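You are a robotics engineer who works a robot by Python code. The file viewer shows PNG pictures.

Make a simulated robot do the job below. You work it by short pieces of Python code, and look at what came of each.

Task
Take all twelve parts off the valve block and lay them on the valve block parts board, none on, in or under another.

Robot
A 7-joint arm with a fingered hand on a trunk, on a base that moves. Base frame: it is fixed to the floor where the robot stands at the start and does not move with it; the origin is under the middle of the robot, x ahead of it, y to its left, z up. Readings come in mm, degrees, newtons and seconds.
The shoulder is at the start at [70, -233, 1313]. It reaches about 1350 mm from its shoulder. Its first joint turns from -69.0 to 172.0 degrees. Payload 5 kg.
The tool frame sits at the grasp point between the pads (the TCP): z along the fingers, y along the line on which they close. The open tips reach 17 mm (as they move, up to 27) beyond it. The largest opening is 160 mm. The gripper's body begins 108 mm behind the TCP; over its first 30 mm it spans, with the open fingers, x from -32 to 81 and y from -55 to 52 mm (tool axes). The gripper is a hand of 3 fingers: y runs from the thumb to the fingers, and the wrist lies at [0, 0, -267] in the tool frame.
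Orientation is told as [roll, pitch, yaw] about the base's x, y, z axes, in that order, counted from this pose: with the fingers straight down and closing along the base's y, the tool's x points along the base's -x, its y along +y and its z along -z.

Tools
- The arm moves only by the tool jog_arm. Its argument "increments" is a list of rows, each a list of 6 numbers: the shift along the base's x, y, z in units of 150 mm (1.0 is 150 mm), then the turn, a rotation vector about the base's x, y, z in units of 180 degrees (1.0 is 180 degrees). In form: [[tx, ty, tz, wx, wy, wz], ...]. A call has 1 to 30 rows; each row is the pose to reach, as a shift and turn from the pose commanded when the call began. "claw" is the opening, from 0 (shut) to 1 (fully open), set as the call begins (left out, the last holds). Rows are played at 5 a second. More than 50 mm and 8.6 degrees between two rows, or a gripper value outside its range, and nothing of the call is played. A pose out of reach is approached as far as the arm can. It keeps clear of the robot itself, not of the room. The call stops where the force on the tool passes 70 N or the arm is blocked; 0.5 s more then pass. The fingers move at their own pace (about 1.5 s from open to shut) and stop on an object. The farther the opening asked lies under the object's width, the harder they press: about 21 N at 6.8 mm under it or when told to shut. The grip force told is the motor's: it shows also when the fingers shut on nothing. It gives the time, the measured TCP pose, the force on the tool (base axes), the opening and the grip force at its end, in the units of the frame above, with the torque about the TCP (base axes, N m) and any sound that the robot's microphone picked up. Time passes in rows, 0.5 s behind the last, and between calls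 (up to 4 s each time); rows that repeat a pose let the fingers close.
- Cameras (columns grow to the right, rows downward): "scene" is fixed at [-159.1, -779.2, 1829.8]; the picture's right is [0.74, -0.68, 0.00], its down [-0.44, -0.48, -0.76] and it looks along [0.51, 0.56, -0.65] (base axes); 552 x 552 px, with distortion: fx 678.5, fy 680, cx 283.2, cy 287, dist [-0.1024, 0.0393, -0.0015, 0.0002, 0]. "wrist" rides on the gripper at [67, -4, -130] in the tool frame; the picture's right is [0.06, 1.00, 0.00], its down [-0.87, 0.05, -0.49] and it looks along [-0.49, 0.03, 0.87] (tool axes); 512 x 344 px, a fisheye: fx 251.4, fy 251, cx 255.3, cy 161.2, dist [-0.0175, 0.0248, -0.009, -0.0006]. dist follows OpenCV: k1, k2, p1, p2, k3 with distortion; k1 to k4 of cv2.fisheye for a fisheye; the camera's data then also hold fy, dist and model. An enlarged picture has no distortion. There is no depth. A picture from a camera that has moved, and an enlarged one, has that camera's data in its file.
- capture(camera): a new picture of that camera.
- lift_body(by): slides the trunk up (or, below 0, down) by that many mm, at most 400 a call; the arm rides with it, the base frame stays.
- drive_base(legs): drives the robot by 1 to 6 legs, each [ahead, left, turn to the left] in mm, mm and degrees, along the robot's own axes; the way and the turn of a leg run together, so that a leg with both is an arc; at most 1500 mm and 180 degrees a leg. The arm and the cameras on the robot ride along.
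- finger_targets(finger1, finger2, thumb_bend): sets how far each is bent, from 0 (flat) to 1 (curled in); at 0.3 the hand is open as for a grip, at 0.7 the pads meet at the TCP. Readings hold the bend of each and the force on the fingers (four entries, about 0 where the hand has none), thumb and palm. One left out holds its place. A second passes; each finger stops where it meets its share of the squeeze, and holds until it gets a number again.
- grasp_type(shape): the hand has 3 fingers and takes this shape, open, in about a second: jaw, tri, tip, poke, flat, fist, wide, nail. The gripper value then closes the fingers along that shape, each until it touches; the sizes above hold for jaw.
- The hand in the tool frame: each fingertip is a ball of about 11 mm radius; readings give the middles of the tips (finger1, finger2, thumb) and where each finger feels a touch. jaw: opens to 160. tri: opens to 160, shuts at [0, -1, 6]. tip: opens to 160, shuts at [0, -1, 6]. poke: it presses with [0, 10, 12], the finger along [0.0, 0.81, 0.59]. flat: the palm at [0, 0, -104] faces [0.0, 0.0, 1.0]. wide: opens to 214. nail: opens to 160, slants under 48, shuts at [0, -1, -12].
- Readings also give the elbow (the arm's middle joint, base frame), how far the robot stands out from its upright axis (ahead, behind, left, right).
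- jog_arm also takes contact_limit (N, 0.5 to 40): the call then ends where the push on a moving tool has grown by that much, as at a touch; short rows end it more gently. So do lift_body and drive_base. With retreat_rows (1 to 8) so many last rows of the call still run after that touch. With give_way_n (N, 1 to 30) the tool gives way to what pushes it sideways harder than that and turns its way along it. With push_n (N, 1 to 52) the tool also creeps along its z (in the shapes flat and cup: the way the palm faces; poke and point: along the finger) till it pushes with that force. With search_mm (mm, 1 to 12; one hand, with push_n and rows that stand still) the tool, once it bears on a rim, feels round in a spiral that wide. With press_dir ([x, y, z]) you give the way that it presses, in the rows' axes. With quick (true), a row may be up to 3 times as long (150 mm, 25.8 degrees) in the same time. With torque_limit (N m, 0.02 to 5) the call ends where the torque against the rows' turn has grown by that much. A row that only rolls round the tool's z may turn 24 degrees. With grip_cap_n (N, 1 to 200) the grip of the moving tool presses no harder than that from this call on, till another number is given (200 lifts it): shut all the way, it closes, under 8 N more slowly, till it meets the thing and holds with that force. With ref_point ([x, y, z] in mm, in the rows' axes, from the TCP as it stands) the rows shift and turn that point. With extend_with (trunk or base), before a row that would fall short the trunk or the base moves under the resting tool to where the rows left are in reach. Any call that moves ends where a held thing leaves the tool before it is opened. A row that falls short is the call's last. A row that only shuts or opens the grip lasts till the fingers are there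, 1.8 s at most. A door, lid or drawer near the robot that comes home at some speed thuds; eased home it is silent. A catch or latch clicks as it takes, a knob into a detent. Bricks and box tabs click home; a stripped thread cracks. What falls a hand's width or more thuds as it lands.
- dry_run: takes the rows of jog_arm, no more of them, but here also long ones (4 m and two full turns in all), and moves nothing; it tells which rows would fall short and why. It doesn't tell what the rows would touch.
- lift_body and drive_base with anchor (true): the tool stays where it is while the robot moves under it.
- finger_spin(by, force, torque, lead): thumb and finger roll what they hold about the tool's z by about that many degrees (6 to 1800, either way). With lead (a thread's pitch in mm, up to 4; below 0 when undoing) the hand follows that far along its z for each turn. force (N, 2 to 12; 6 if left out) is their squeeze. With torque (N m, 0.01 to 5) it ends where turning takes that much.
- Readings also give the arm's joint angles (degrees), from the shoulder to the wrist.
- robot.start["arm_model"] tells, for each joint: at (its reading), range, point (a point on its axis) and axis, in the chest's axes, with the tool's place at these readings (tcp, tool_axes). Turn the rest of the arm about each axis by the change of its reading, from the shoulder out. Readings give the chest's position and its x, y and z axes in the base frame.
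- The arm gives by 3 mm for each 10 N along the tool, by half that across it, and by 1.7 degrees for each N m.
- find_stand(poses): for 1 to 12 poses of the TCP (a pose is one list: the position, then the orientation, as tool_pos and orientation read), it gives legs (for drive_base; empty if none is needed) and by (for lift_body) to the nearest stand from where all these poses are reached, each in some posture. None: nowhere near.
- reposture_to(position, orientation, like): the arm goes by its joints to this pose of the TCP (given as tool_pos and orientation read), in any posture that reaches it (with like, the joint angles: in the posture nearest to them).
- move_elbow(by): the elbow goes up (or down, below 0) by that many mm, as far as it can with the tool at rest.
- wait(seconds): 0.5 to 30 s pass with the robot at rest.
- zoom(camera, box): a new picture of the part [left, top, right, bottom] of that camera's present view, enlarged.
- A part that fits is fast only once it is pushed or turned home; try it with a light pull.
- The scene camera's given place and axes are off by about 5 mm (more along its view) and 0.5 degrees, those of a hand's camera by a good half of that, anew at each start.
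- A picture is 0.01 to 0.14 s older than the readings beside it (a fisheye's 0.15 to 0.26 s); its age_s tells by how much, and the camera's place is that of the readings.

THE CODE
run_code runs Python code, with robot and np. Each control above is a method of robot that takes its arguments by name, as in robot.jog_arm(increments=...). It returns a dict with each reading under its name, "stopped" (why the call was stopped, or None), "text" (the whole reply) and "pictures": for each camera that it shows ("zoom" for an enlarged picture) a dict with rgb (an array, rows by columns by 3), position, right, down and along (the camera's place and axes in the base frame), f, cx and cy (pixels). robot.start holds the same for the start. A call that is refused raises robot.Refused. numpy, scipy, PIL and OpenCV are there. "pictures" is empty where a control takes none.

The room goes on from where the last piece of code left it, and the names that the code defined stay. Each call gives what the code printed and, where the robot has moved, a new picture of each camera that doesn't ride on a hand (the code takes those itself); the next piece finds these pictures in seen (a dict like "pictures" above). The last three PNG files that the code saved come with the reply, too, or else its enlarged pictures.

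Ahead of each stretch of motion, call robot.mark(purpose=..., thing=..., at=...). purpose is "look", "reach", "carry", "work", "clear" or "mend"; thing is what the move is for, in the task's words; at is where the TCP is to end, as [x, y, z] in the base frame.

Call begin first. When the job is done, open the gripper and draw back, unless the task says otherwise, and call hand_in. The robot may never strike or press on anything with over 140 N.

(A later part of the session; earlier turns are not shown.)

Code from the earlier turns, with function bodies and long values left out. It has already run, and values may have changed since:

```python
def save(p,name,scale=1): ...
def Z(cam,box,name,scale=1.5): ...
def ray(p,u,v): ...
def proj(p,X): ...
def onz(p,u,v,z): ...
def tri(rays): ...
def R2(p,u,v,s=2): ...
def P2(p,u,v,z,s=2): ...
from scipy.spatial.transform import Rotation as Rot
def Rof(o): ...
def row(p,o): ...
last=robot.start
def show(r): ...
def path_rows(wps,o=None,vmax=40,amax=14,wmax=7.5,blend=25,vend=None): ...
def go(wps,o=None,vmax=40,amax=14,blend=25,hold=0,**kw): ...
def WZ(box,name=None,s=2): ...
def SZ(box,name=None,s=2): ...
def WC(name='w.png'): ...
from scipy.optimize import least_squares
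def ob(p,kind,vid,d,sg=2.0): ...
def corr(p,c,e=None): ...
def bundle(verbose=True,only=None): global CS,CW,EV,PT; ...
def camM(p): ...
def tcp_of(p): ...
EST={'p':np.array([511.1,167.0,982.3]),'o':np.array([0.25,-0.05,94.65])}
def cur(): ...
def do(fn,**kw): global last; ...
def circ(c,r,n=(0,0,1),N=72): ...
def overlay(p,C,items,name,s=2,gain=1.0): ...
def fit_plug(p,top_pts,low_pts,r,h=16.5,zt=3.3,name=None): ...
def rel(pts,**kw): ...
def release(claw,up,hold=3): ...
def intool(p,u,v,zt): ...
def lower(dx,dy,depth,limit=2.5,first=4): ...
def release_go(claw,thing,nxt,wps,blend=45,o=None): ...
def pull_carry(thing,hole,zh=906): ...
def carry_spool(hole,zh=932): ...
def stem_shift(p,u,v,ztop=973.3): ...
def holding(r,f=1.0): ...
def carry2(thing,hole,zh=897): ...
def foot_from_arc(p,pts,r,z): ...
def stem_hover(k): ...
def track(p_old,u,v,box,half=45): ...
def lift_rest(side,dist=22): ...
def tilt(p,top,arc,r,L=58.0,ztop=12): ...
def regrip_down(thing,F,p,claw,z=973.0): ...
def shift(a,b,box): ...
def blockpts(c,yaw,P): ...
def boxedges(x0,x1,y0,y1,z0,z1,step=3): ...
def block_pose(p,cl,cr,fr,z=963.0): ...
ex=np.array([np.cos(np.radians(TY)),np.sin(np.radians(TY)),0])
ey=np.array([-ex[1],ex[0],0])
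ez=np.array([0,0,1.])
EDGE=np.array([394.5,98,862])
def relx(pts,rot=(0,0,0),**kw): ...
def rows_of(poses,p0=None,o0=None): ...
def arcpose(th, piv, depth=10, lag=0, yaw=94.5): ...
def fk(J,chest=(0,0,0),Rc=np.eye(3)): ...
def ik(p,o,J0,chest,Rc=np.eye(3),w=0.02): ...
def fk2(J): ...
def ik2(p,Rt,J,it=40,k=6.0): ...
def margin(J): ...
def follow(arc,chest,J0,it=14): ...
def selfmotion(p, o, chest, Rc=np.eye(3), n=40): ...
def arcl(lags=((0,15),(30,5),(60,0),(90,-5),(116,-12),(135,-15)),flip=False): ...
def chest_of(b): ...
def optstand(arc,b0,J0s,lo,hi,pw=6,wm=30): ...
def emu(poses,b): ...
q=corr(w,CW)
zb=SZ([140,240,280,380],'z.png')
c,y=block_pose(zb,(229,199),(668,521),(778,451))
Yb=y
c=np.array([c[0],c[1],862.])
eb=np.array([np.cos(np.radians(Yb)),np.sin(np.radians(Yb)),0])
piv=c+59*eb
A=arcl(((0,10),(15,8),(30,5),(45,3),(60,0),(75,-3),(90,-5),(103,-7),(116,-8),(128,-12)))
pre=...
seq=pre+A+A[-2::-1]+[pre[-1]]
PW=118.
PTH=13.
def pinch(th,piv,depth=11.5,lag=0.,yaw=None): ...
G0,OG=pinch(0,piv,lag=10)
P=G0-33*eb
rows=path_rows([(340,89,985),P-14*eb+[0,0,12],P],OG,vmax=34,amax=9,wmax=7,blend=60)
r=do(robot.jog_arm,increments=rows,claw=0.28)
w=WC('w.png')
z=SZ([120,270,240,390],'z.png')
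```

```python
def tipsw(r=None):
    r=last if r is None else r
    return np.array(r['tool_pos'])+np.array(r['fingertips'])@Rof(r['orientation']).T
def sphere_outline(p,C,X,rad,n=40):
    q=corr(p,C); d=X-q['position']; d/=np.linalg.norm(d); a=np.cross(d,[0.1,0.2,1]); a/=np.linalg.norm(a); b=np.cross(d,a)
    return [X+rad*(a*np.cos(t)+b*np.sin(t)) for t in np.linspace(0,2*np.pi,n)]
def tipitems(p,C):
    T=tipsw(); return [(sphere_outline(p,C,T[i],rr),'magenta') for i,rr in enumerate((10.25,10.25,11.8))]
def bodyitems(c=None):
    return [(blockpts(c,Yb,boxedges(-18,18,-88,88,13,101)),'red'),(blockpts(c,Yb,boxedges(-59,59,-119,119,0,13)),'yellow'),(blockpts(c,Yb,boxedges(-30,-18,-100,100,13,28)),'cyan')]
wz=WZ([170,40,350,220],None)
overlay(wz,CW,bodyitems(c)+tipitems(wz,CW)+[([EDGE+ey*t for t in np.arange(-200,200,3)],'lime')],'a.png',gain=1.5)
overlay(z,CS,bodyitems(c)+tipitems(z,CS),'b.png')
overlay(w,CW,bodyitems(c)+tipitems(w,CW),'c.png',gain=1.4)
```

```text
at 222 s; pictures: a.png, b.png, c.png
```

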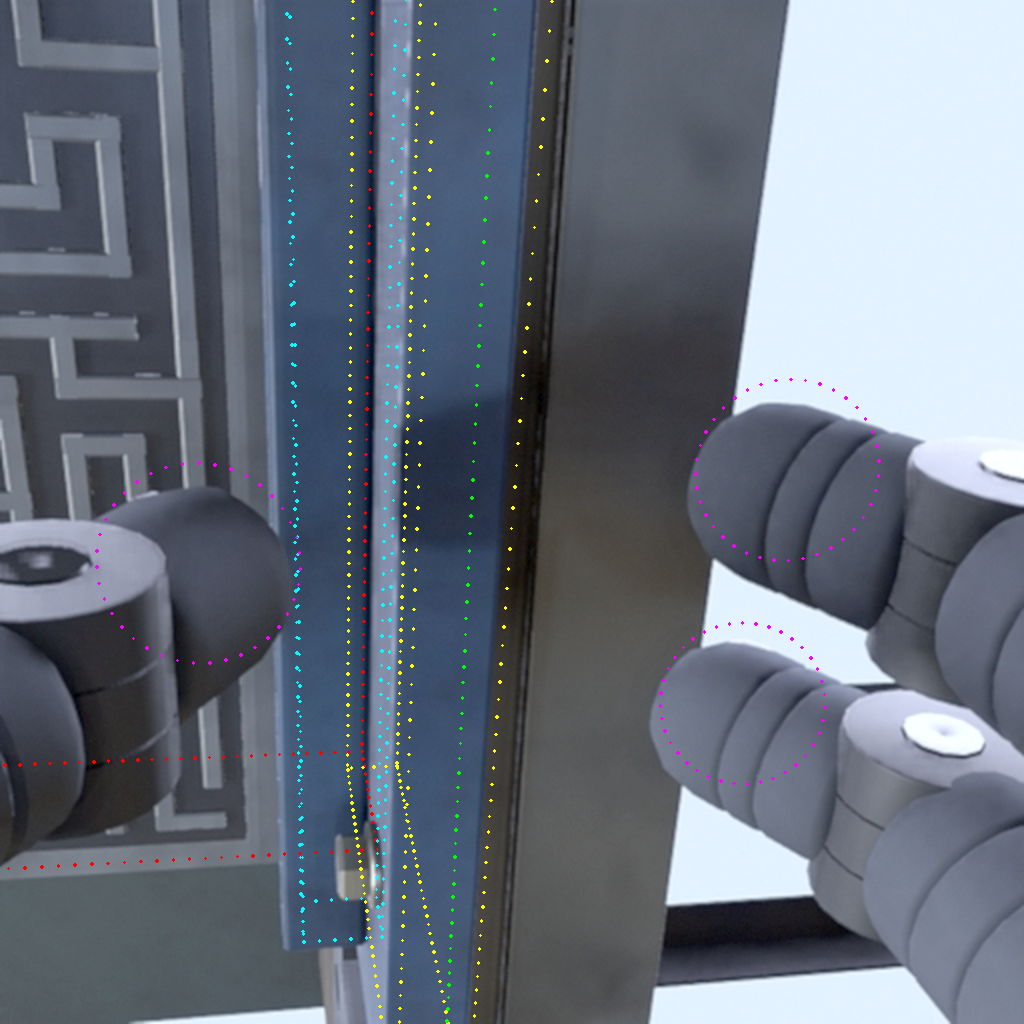

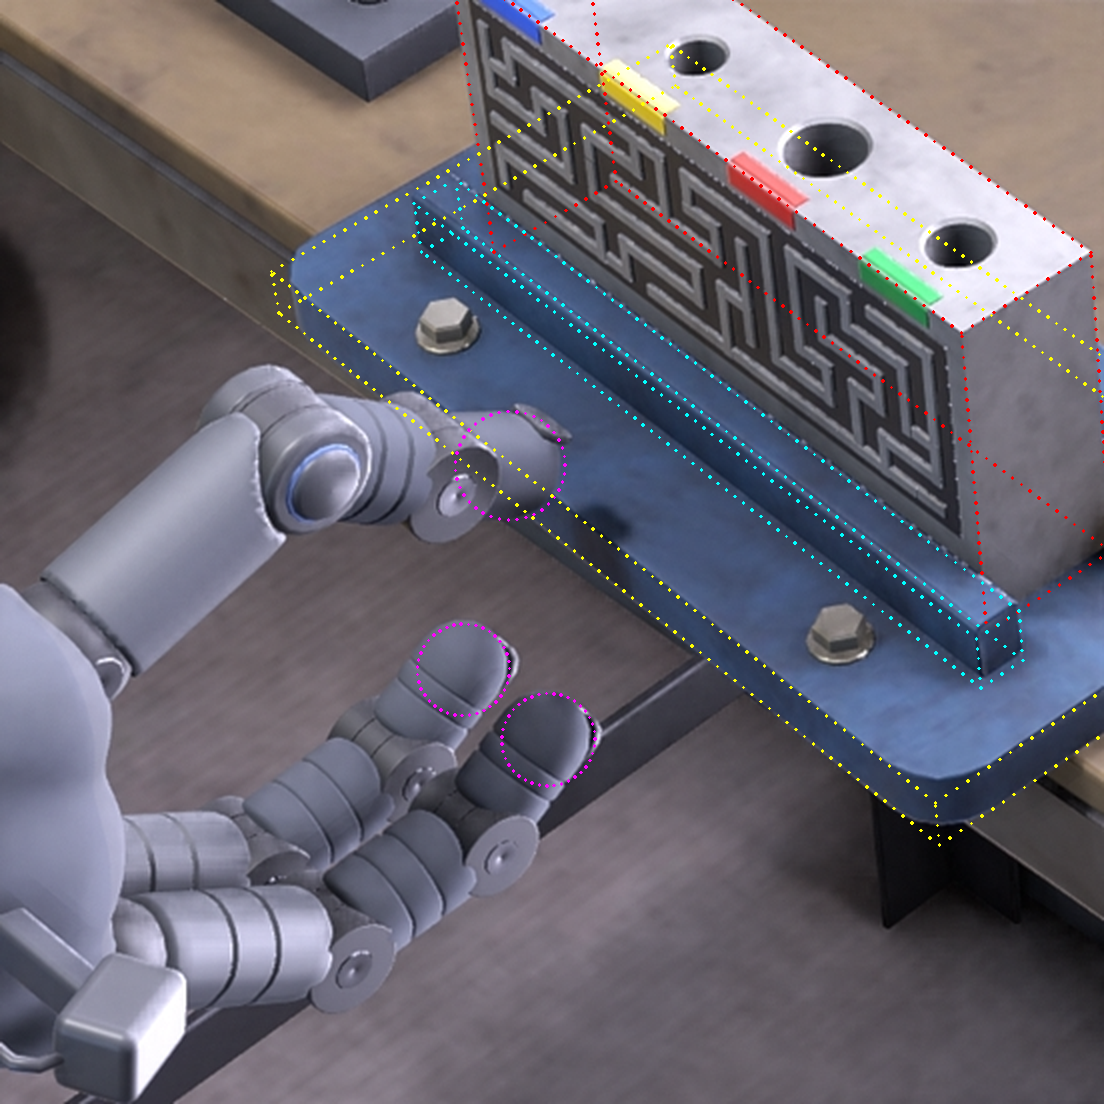

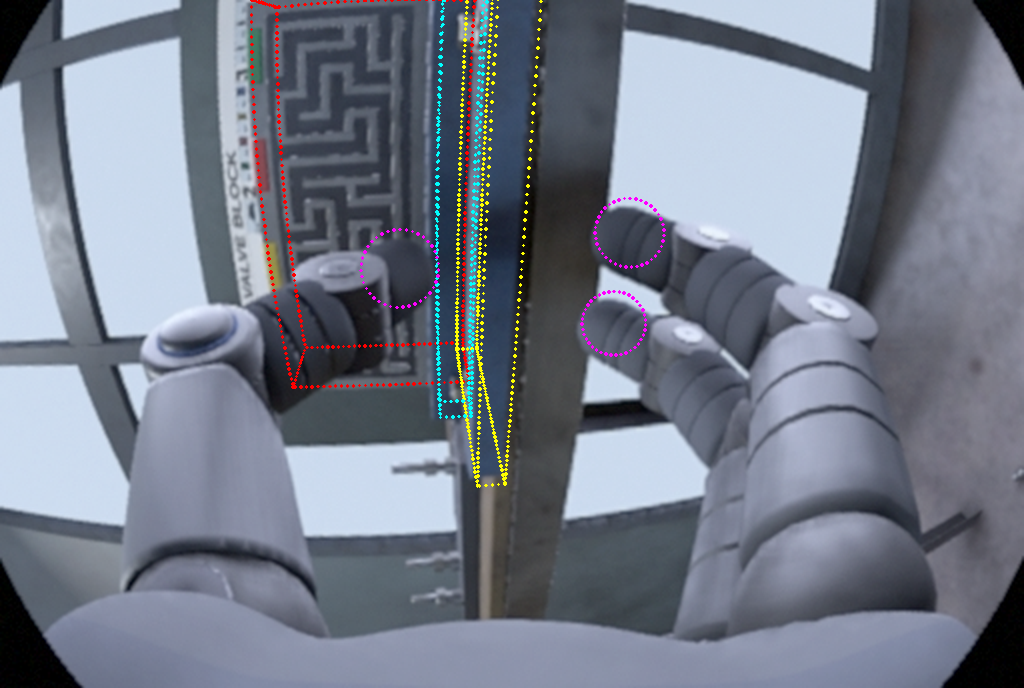

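```python
p0,o0=cur(); T=G0+[0.5,0.3,0.7]
d=T-p0
r=rel([d*f for f in (0.25,0.55,0.8,0.93,1.0)],contact_limit=5)
if not r['stopped']:
    r=rel([(0,0,0)]*3,claw=0)
w=WC('w.png'); z=SZ([120,270,240,390],'z.png')
```

```text
t 224.3 pos [367.0, 91.8, 871.0] ori [-80.0, -0.1, 91.4] F [-0.3, 0.3, -0.5] T [-0.01, 0.03, 0.01] open 44.1 grip 0.0 stopped None
  tips [[15.6, 32.8, 6.4], [-15.1, 32.7, 6.1], [0.3, -34.8, 5.0]] ff [0.0, 0.0, 0.0, 0.1, 0.0, 0.0] J [3.1, 54.6, -84.3, 110.6, 75.6, -11.8, -145.2]
  > joints allow a turn about the tool's z of: [320.0, -30.0]
  > stops so far: 1
  est [368.5  90.6 870.7] [-80.   -0.1  91.4] meas-est [-2.1  1.7  0.5]
t 226.5 pos [367.9, 90.1, 869.6] ori [-80.0, -0.1, 91.4] F [1.9, 0.4, -0.7] T [-0.03, -0.04, -0.02] open 9.9 grip 21.1 stopped None
  tips [[14.5, 16.2, 5.7], [-14.9, 15.1, 6.3], [-0.2, -14.6, 3.2]] ff [10.0, 9.9, 0.0, 0.0, 18.2, 0.0] J [3.2, 54.6, -84.3, 110.6, 75.7, -11.8, -145.1]
  > mean force: [0.32, 0.06, 0.05]
  > touch: [[14.9, 8.2, 4.5], [-15.4, 8.3, 5.3], [0.0, -5.7, 5.9]]
  > joints allow a turn about the tool's z of: [320.0, -30.0]
  > stops so far: 1
  est [368.3  90.5 870.4] [-80.   -0.1  91.4] meas-est [-0.6 -0.5 -1.1]
at 227 s; pictures: scene, w.png, z.png
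```

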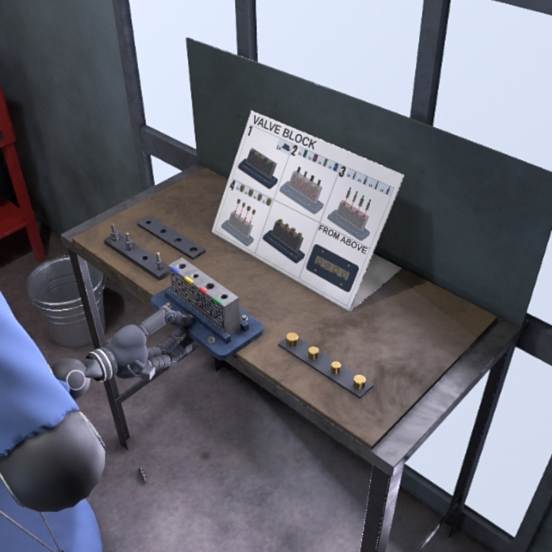

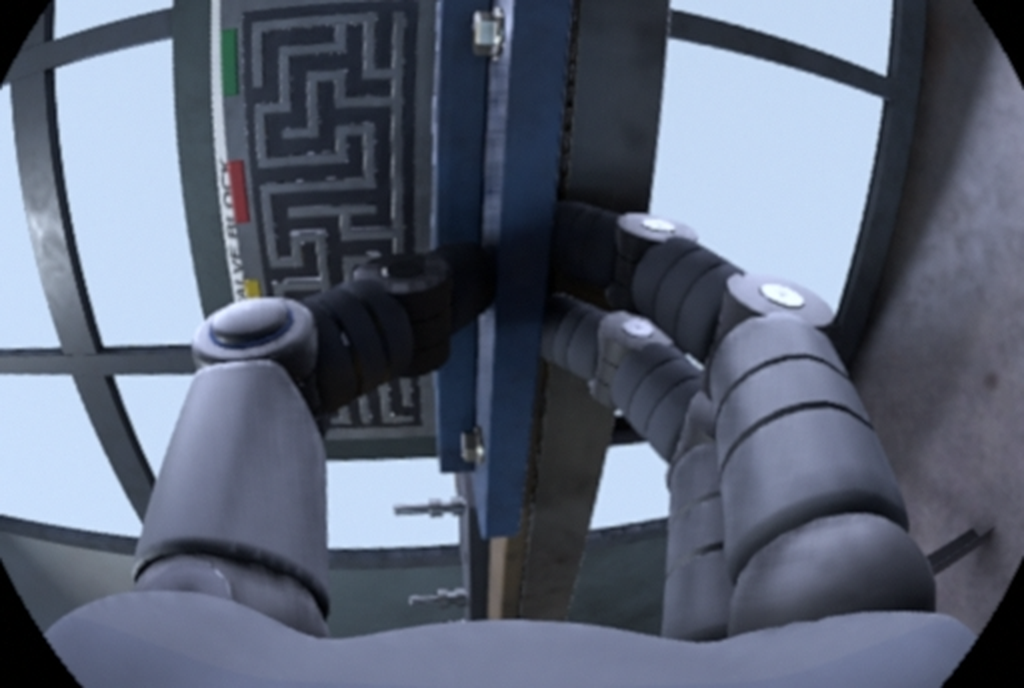

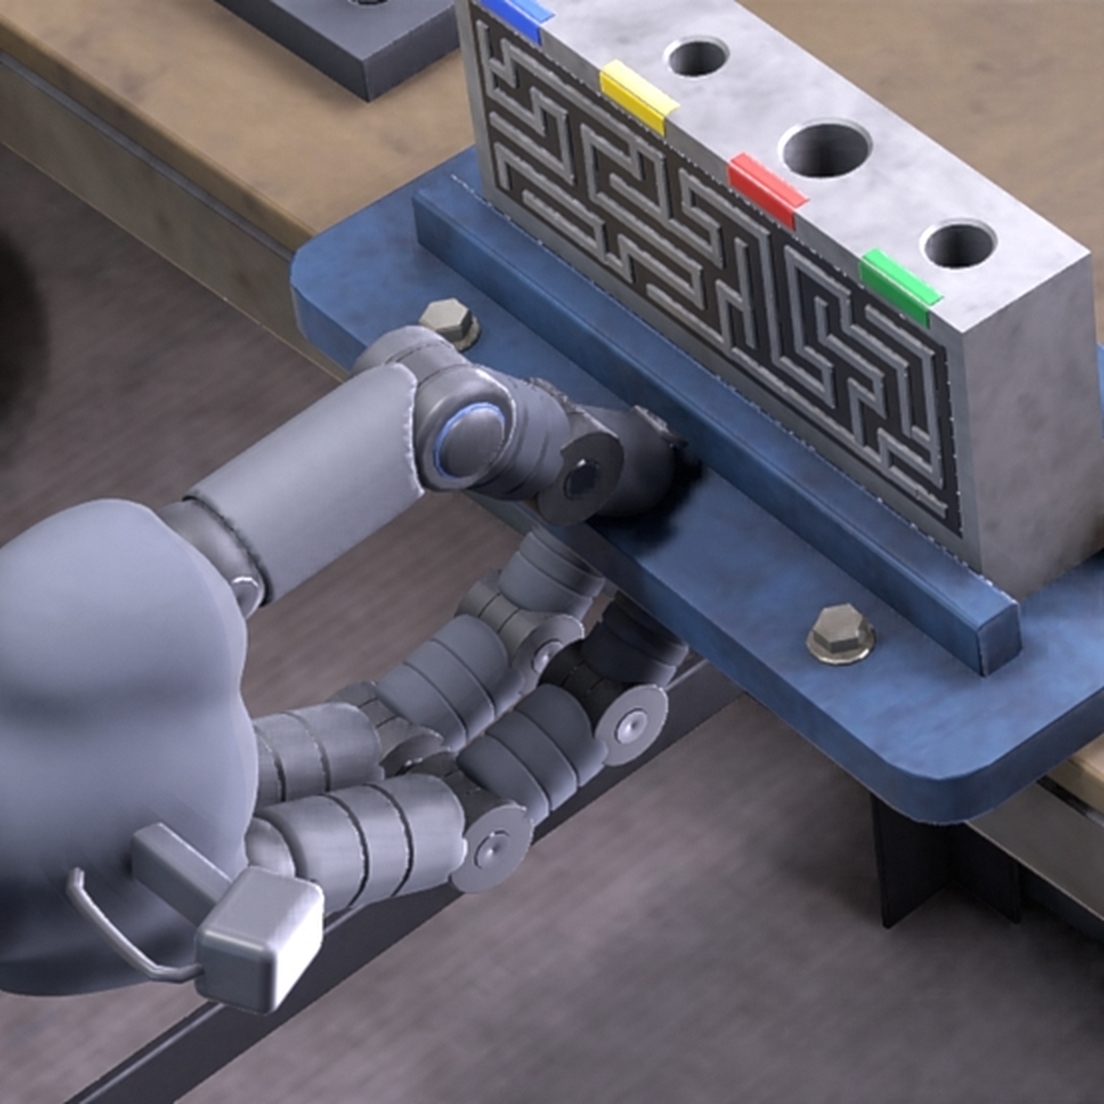

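```python
def lagf(t): return np.interp(t,[0,30,60,90,116,130],[10,5,0,-4,-7,-11])
def depf(t): return np.interp(t,[0,30,60,130],[11,12,12.5,12.5])
TH=[0.0]
def arc_to(t1,step=2.5,hold=0,dry=False,off=(0,0,0),**kw):
    t0=TH[0]; n=int(np.ceil(abs(t1-t0)/step))+1
    prof=np.minimum(np.minimum(np.arange(1,n+1),np.arange(n,0,-1)),2.0); f=np.cumsum(prof)/prof.sum()
    pa,oa=pinch(t0,piv,depf(t0),lagf(t0))
    poses=[]
    for x in f:
        t=t0+(t1-t0)*x; p,o=pinch(t,piv,depf(t),lagf(t)); poses.append((p+np.array(off)*x,o))
    rows=rows_of(poses,pa,oa); rows+=[rows[-1]]*hold
    d=robot.dry_run(increments=rows)
    if dry or 'every row' not in d['text']: print(d['text']); return None
    r=do(robot.jog_arm,increments=rows,**kw); TH[0]=t1
    print('  nominal',poses[-1]); return r
robot.mark(purpose='work',thing='valve block',at=[float(x) for x in pinch(116,piv,12.5,-7)[0]])
r=arc_to(30,hold=2)
w=WC('w.png'); z=SZ([130,230,290,390],'z.png')
```

```text
t 229.6 pos [384.4, 90.3, 926.7] ori [-54.3, -0.1, 91.3] F [-8.7, 2.9, -17.6] T [-0.03, 0.11, 0.03] open 9.6 grip 20.8 stopped None
  tips [[14.5, 25.3, 8.6], [-14.9, 24.9, 8.9], [-0.7, -4.8, -0.2]] ff [14.2, 15.6, 0.1, 0.0, 10.5, 0.1] J [8.4, 65.6, -77.7, 130.1, 53.0, -45.0, -141.4]
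  > mean force: [-8.47, 1.55, -17.66]
  > touch: [[15.0, 17.3, 7.3], [-15.6, 18.2, 8.7], [-0.4, 3.8, 2.5]]
  > joints allow a turn about the tool's z of: [310.0, -30.0]
  > stops so far: 1
  est [387.8  90.9 924.8] [-55.   -0.1  91.4] meas-est [-3.4 -0.6  1.9]
  nominal (array([387.6,  90.2, 924.3]), array([-55. ,   0. ,  91.4]))
at 230 s; pictures: scene, w.png, z.png
```

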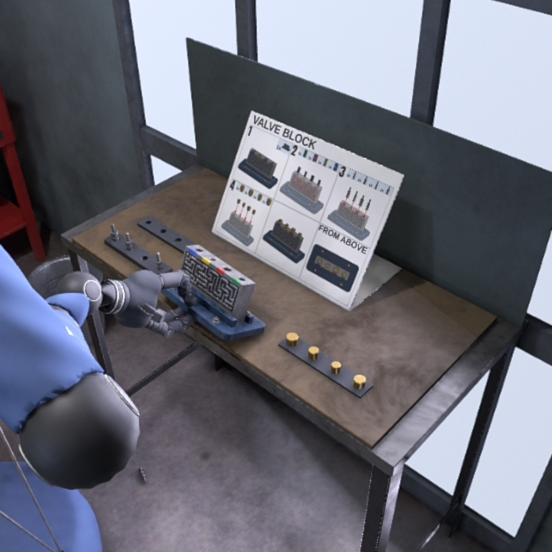

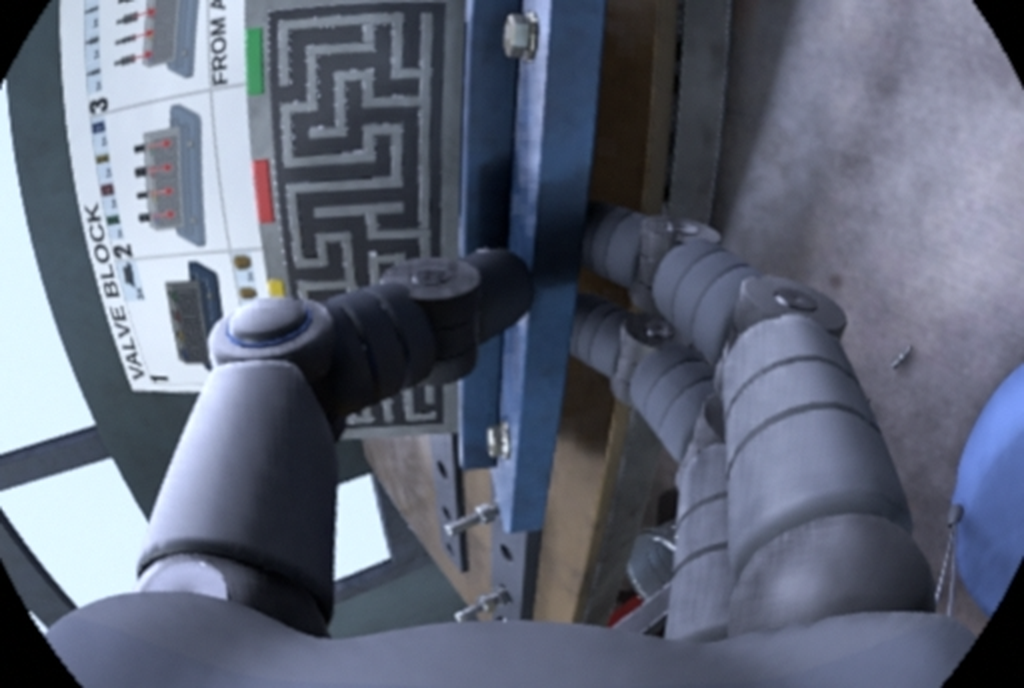

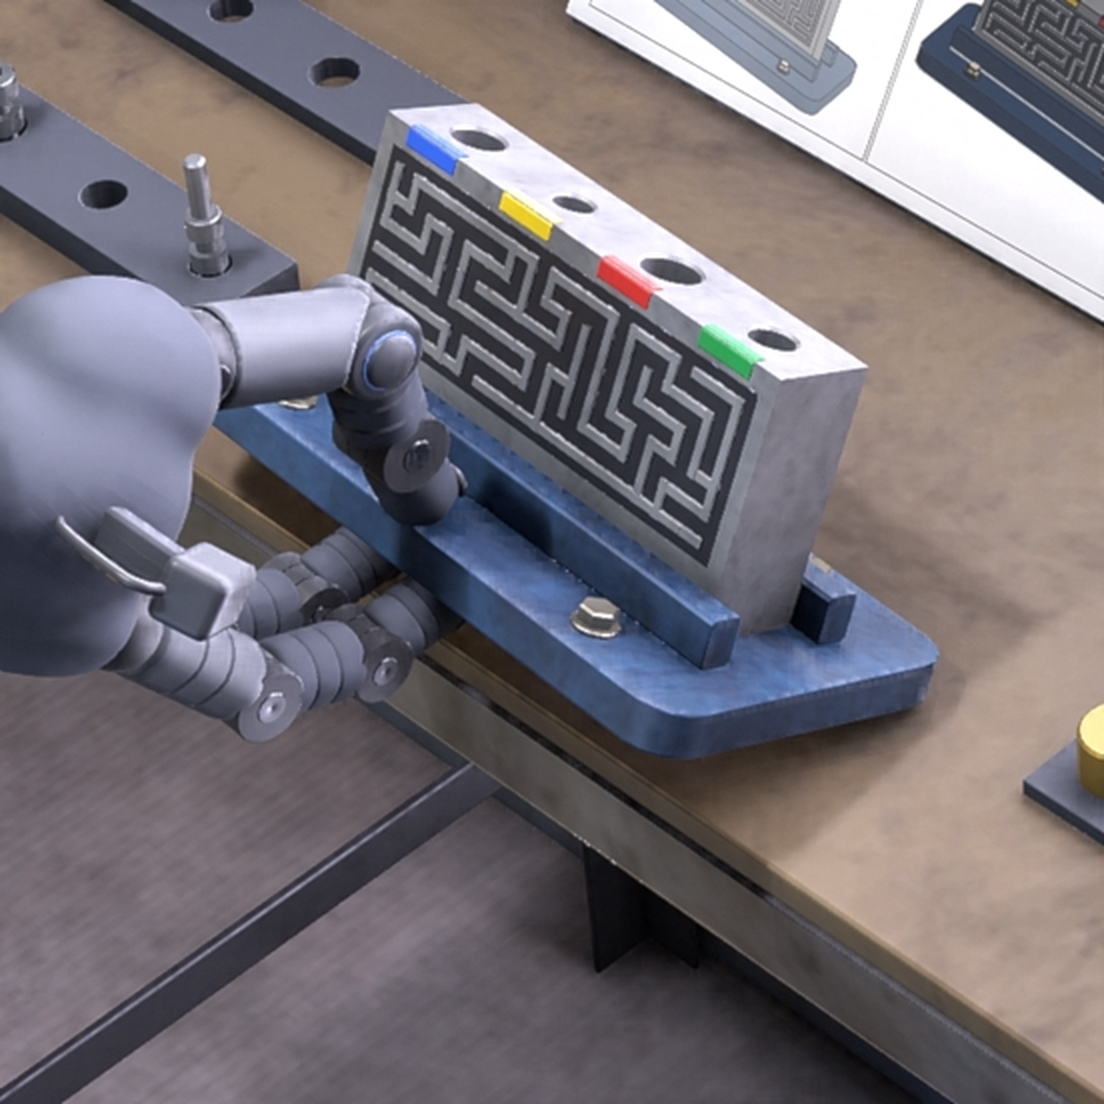

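```python
def bodyT(par):
    # par: pivot x,y (far bottom edge mid at 0 tilt), yaw, theta ; returns R,t for body coords (origin plate bottom centre)
    x,y,yaw,th=par[:4]; Rz=Rot.from_euler('z',yaw,degrees=True).as_matrix(); Ry=Rot.from_euler('y',th,degrees=True).as_matrix(); R=Rz@Ry
    corners=np.array([[59,0,0],[59,0,PTH],[18,0,101],[-59,0,0]],float)
    k=np.array([59,0,0.]) if th<=90 else np.array([59,0,PTH]); P=np.array([x,y,862.])+(Rz@[PTH,0,0] if th>90 else 0)
    t=P-R@k; zmin=(corners@R.T+t)[:,2].min(); t[2]+=862-zmin
    return R,t
def fitbody(obs,par0):
    def f(par):
        R,t=bodyT(par); out=[]
        for pic,C,X,uv in obs:
            out+=list((proj(corr(pic,C),R@np.array(X,float)+t)+.5)*2-.5-np.array(uv))
        return out
    s=least_squares(f,par0); print('fit',s.x,'res',np.round(s.fun,1)); return s.x
def bodyov(par):
    R,t=bodyT(par); F=lambda P:np.array(P)@R.T+t
    return [(F(boxedges(-18,18,-88,88,13,101)),'red'),(F(boxedges(-59,59,-119,119,0,13)),'yellow'),(F(boxedges(-30,-18,-100,100,13,28)),'cyan')]
def grip_report(par,r=None):
    r=last if r is None else r
    R,t=bodyT(par); T=(tipsw(r)-t)@R
    print('tips in body (depth,y,z):',[(round(a[0]+59,1),round(a[1],1),round(a[2],1)) for a in T],'lag',round(r['orientation'][0]+90-par[3],1))
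    F=-np.array(r.get('mean force',r['wrist_force'])); Tq=-np.array(r['wrist_torque'])*1000
    k=R@(np.array([59,0,0.]) if par[3]<=90 else np.array([59,0,PTH]))+t
    M=np.cross(np.array(r['tool_pos'])-k,F)+Tq
    print('force on body (body axes)',R.T@F,'moment about pivot',round(M@R[:,1]),'twist',round(Tq@R[:,1]))
par=fitbody([(z,CS,(-18,88,101),(389,110)),(z,CS,(18,88,101),(476,102)),(z,CS,(-18,-88,101),(779,380)),(z,CS,(18,-88,101),(867,367)),(z,CS,(-30,-100,28),(712,627)),(z,CS,(-30,-100,13),(701,668))],[piv[0],piv[1],Yb,25])
print(piv); grip_report(par)
overlay(z,CS,bodyov(par)+tipitems(z,CS),'a.png'); wz=WZ([190,70,330,210],None); overlay(wz,CW,bodyov(par)+tipitems(wz,CW),'b.png',gain=1.6)
```

```text
fit [482.9  94.8   1.7  23.8] res [-1.5 -1.1  1.  -1.2  1.3 -3.2  1.3 -4.2  0.2  2.1 -2.3  6.6]
[480.9  92.4 862. ]
tips in body (depth,y,z): [(np.float64(4.8), np.float64(-15.9), np.float64(-7.3)), (np.float64(5.3), np.float64(13.5), np.float64(-6.8)), (np.float64(2.4), np.float64(-0.9), np.float64(24.1))] lag 11.9
force on body (body axes) [ 0.6 -1.8 19.6] moment about pivot 2175 twist -111
at 230 s; pictures: a.png, b.png
```

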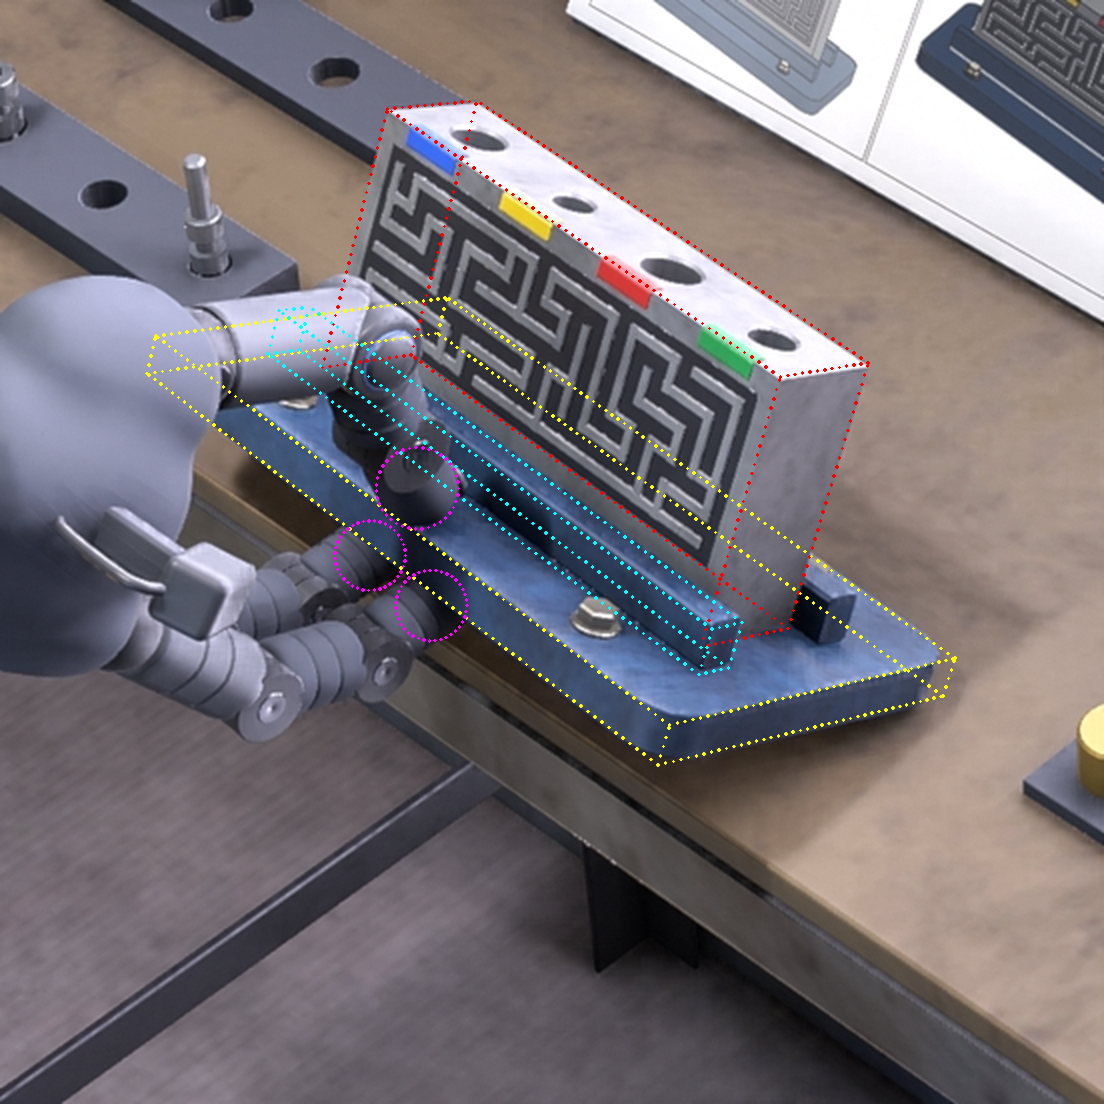

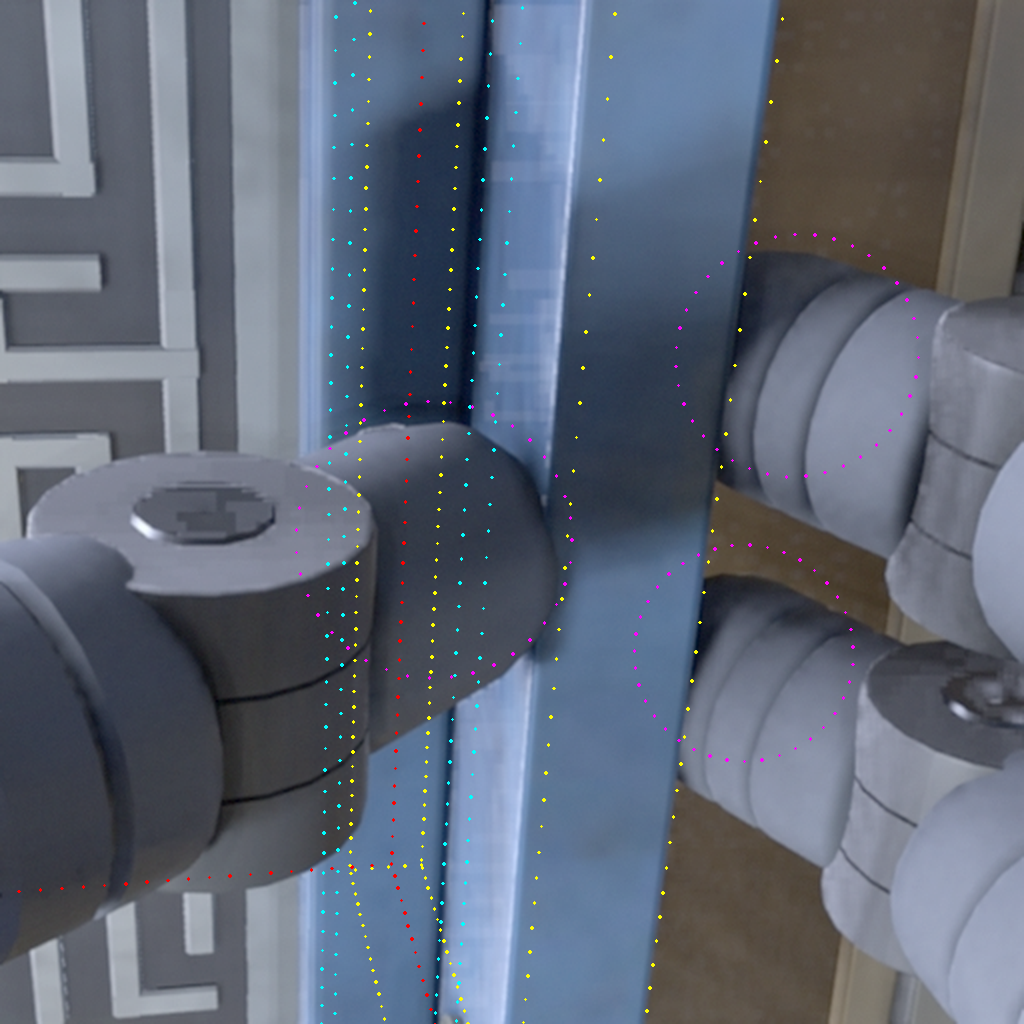

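```python
def udir(th):
    t=np.radians(th); return -eb*np.cos(t)+ez*np.sin(t)
IN=[0.0]
def arc_to(t1,inw=0.,dlag=0.,step=2.5,hold=0,dry=False,off=(0,0,0),front=1.0,**kw):
    t0=TH[0]; n=max(4,int(np.ceil(abs(t1-t0)/step))+1)
    prof=np.minimum(np.minimum(np.arange(1,n+1),np.arange(n,0,-1)),2.0); f=np.cumsum(prof)/prof.sum()
    pa,oa=pinch(t0,piv,depf(t0),lagf(t0)+DL[0])
    poses=[]
    for x in f:
        t=t0+(t1-t0)*x; p,o=pinch(t,piv,depf(t),lagf(t)+DL[0]+dlag*x); poses.append((p+np.array(off)*x-udir(t)*inw*x**front,o))
    rows=rows_of(poses,pa,oa); rows+=[rows[-1]]*hold
    d=robot.dry_run(increments=rows)
    if dry or 'every row' not in d['text']: print(d['text']); return None
    r=do(robot.jog_arm,increments=rows,**kw); TH[0]=t1; DL[0]+=dlag
    print('  nominal',poses[-1]); return r
DL=[0.0]
r=arc_to(46,inw=6,hold=2,front=0.7)
w=WC('w.png'); Wt46=w; z=SZ([130,220,290,380],'z.png')
```

```text
t 231.7 pos [407.3, 91.1, 950.2] ori [-41.1, -0.2, 91.3] F [-12.1, 3.7, -3.8] T [0.0, 0.13, -0.05] open 11.0 grip 21.1 stopped None
  tips [[14.9, 23.0, 8.3], [-14.9, 23.0, 7.5], [0.0, -7.4, 0.5]] ff [13.6, 13.7, 0.0, 0.0, 16.4, 0.0] J [21.5, 71.4, -73.2, 133.6, 7.3, -59.9, -103.1]
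  > mean force: [-14.48, 2.92, -3.02]
  > touch: [[15.7, 16.4, 6.7], [-14.8, 16.0, 6.6], [0.0, 2.0, 1.5]]
  > joints allow a turn about the tool's z of: [280.0, -70.0]
  > stops so far: 1
  est [407.3  91.1 950.2] [-41.1  -0.2  91.3] meas-est [-5.5 -0.4  6.7]
  nominal (array([412.6,  90.8, 942.9]), array([-41.7,   0. ,  91.4]))
at 232 s; pictures: scene, w.png, z.png
```

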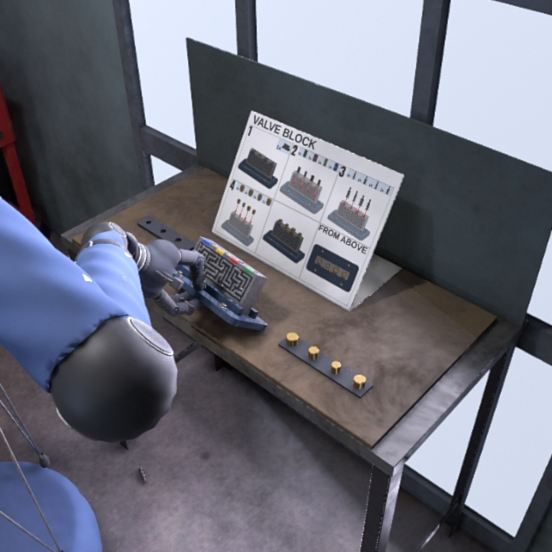

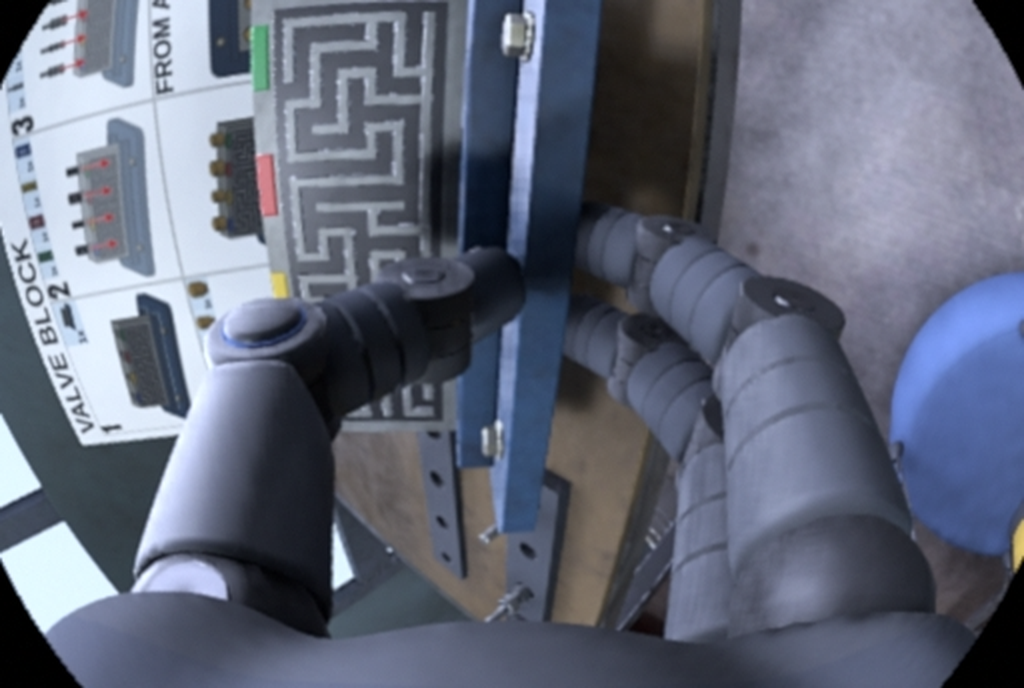

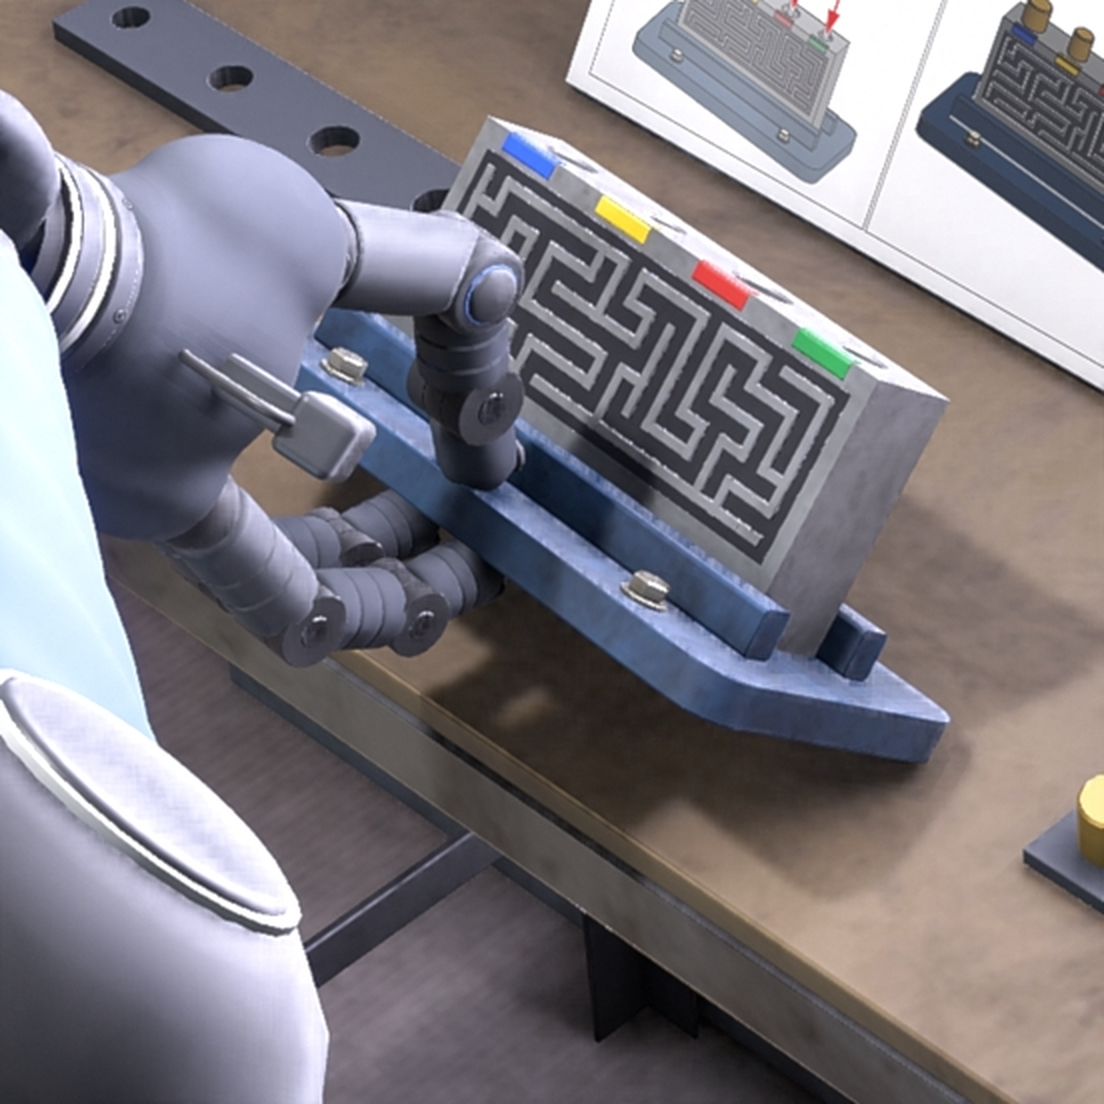

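```python
PTH=14.
par=fitbody([(z,CS,(-18,88,101),(491,117)),(z,CS,(-18,-88,101),(879,381)),(z,CS,(18,-88,101),(948,400)),(z,CS,(-30,-100,28),(758,622)),(z,CS,(-30,-100,14),(745,655)),(z,CS,(30,-100,28),(886,636))],[piv[0],piv[1],Yb,40])
grip_report(par)
overlay(z,CS,bodyov(par)+tipitems(z,CS),'a.png'); wz=WZ([190,70,330,210],None); overlay(wz,CW,bodyov(par)+tipitems(wz,CW),'b.png',gain=1.6)
print(tcp_of(wz), last['chest position'])
```

```text
fit [485.3  94.5   0.7  40.1] res [-1.3 -2.9 -2.1 -2.5  2.1 -1.9  4.6 -4.4 -4.7  5.5  1.4  5.3]
tips in body (depth,y,z): [(np.float64(6.3), np.float64(-17.3), np.float64(-6.8)), (np.float64(5.2), np.float64(12.5), np.float64(-6.7)), (np.float64(3.1), np.float64(-2.3), np.float64(24.4))] lag 8.8
force on body (body axes) [ 9.1 -3.1 11.6] moment about pivot 1379 twist -130
(array([407.8,  92.3, 952.5]), array([-41.2,  -0.3,  91.3])) [-135.1, 408.0, 1539.6]
at 232 s; pictures: a.png, b.png
```

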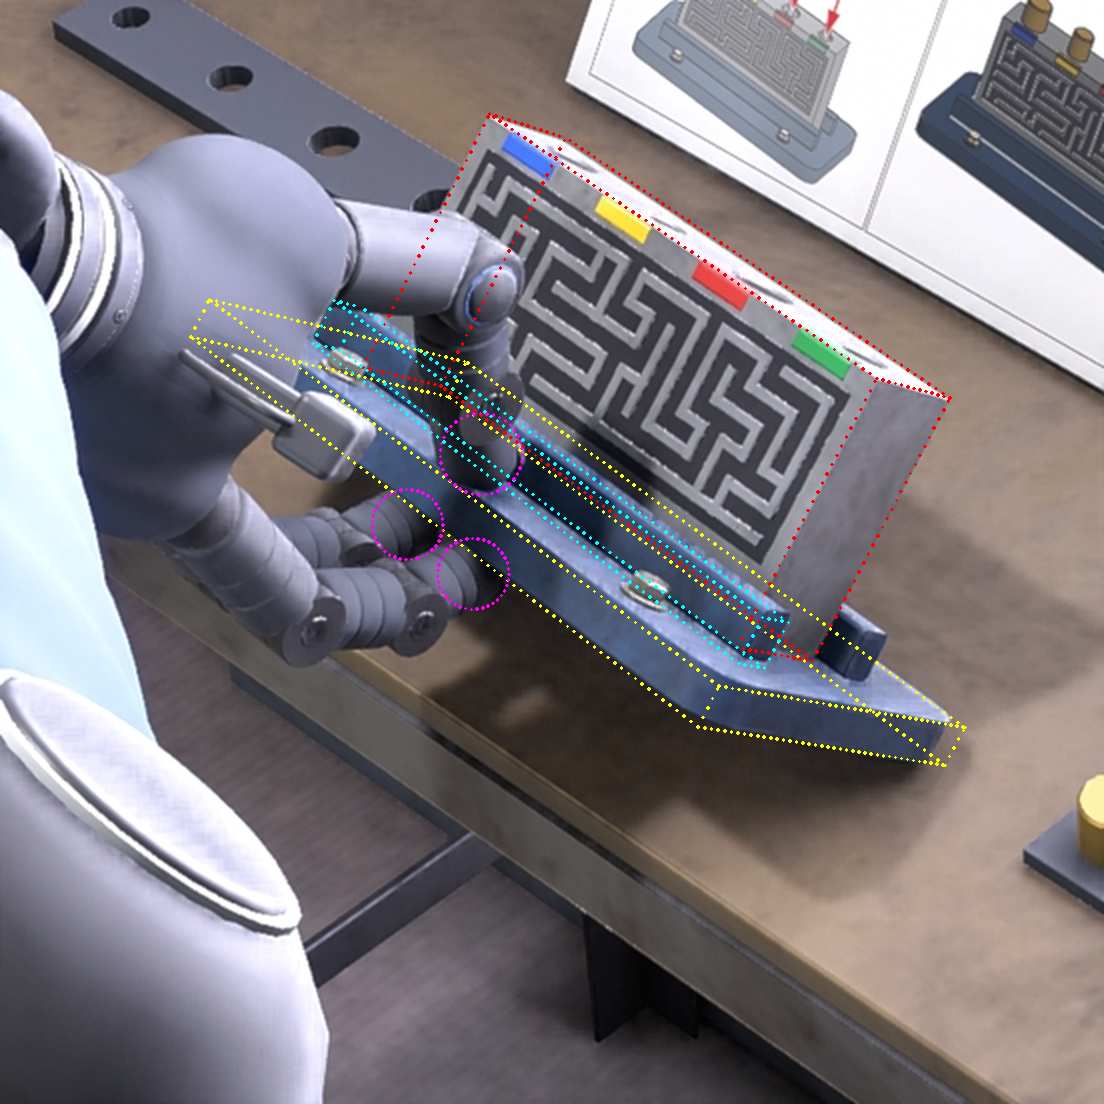

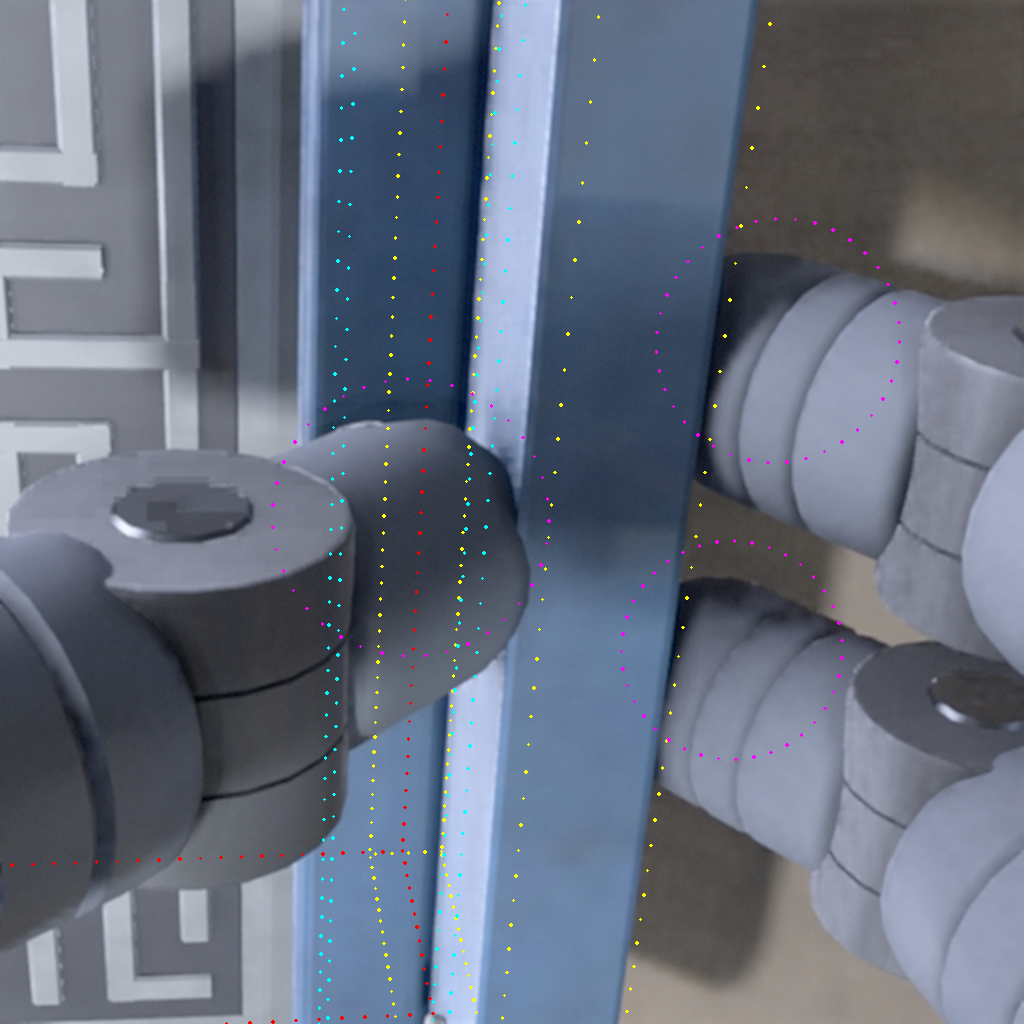

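```python
PTH=15.
r=arc_to(66,inw=9,hold=2,front=1.0)
w=WC('w.png'); z=SZ([140,210,300,370],'z.png')
```

```text
t 234.1 pos [450.5, 93.0, 969.7] ori [-25.2, -0.1, 91.1] F [-0.7, -1.2, 14.4] T [0.01, 0.03, 0.01] open 11.7 grip 20.6 stopped None
  tips [[15.2, 13.6, 4.5], [-15.1, 14.2, 5.0], [0.6, -16.8, 4.2]] ff [10.0, 10.4, 0.1, 0.0, 25.7, 0.0] J [41.7, 63.8, -67.1, 128.9, -65.5, -48.9, -44.6]
  > mean force: [-0.79, -1.46, 15.65]
  > touch: [[14.6, 6.0, 5.6], [-15.0, 6.5, 5.7], [0.2, -7.9, 3.3]]
  > joints allow a turn about the tool's z of: [220.0, -120.0]
  > stops so far: 1
  est [450.5  93.  969.7] [-25.2  -0.1  91.1] meas-est [6.  1.  8.7]
  nominal (array([446.3,  91.6, 958.8]), array([-24.8,   0. ,  91.4]))
at 234 s; pictures: scene, w.png, z.png
```

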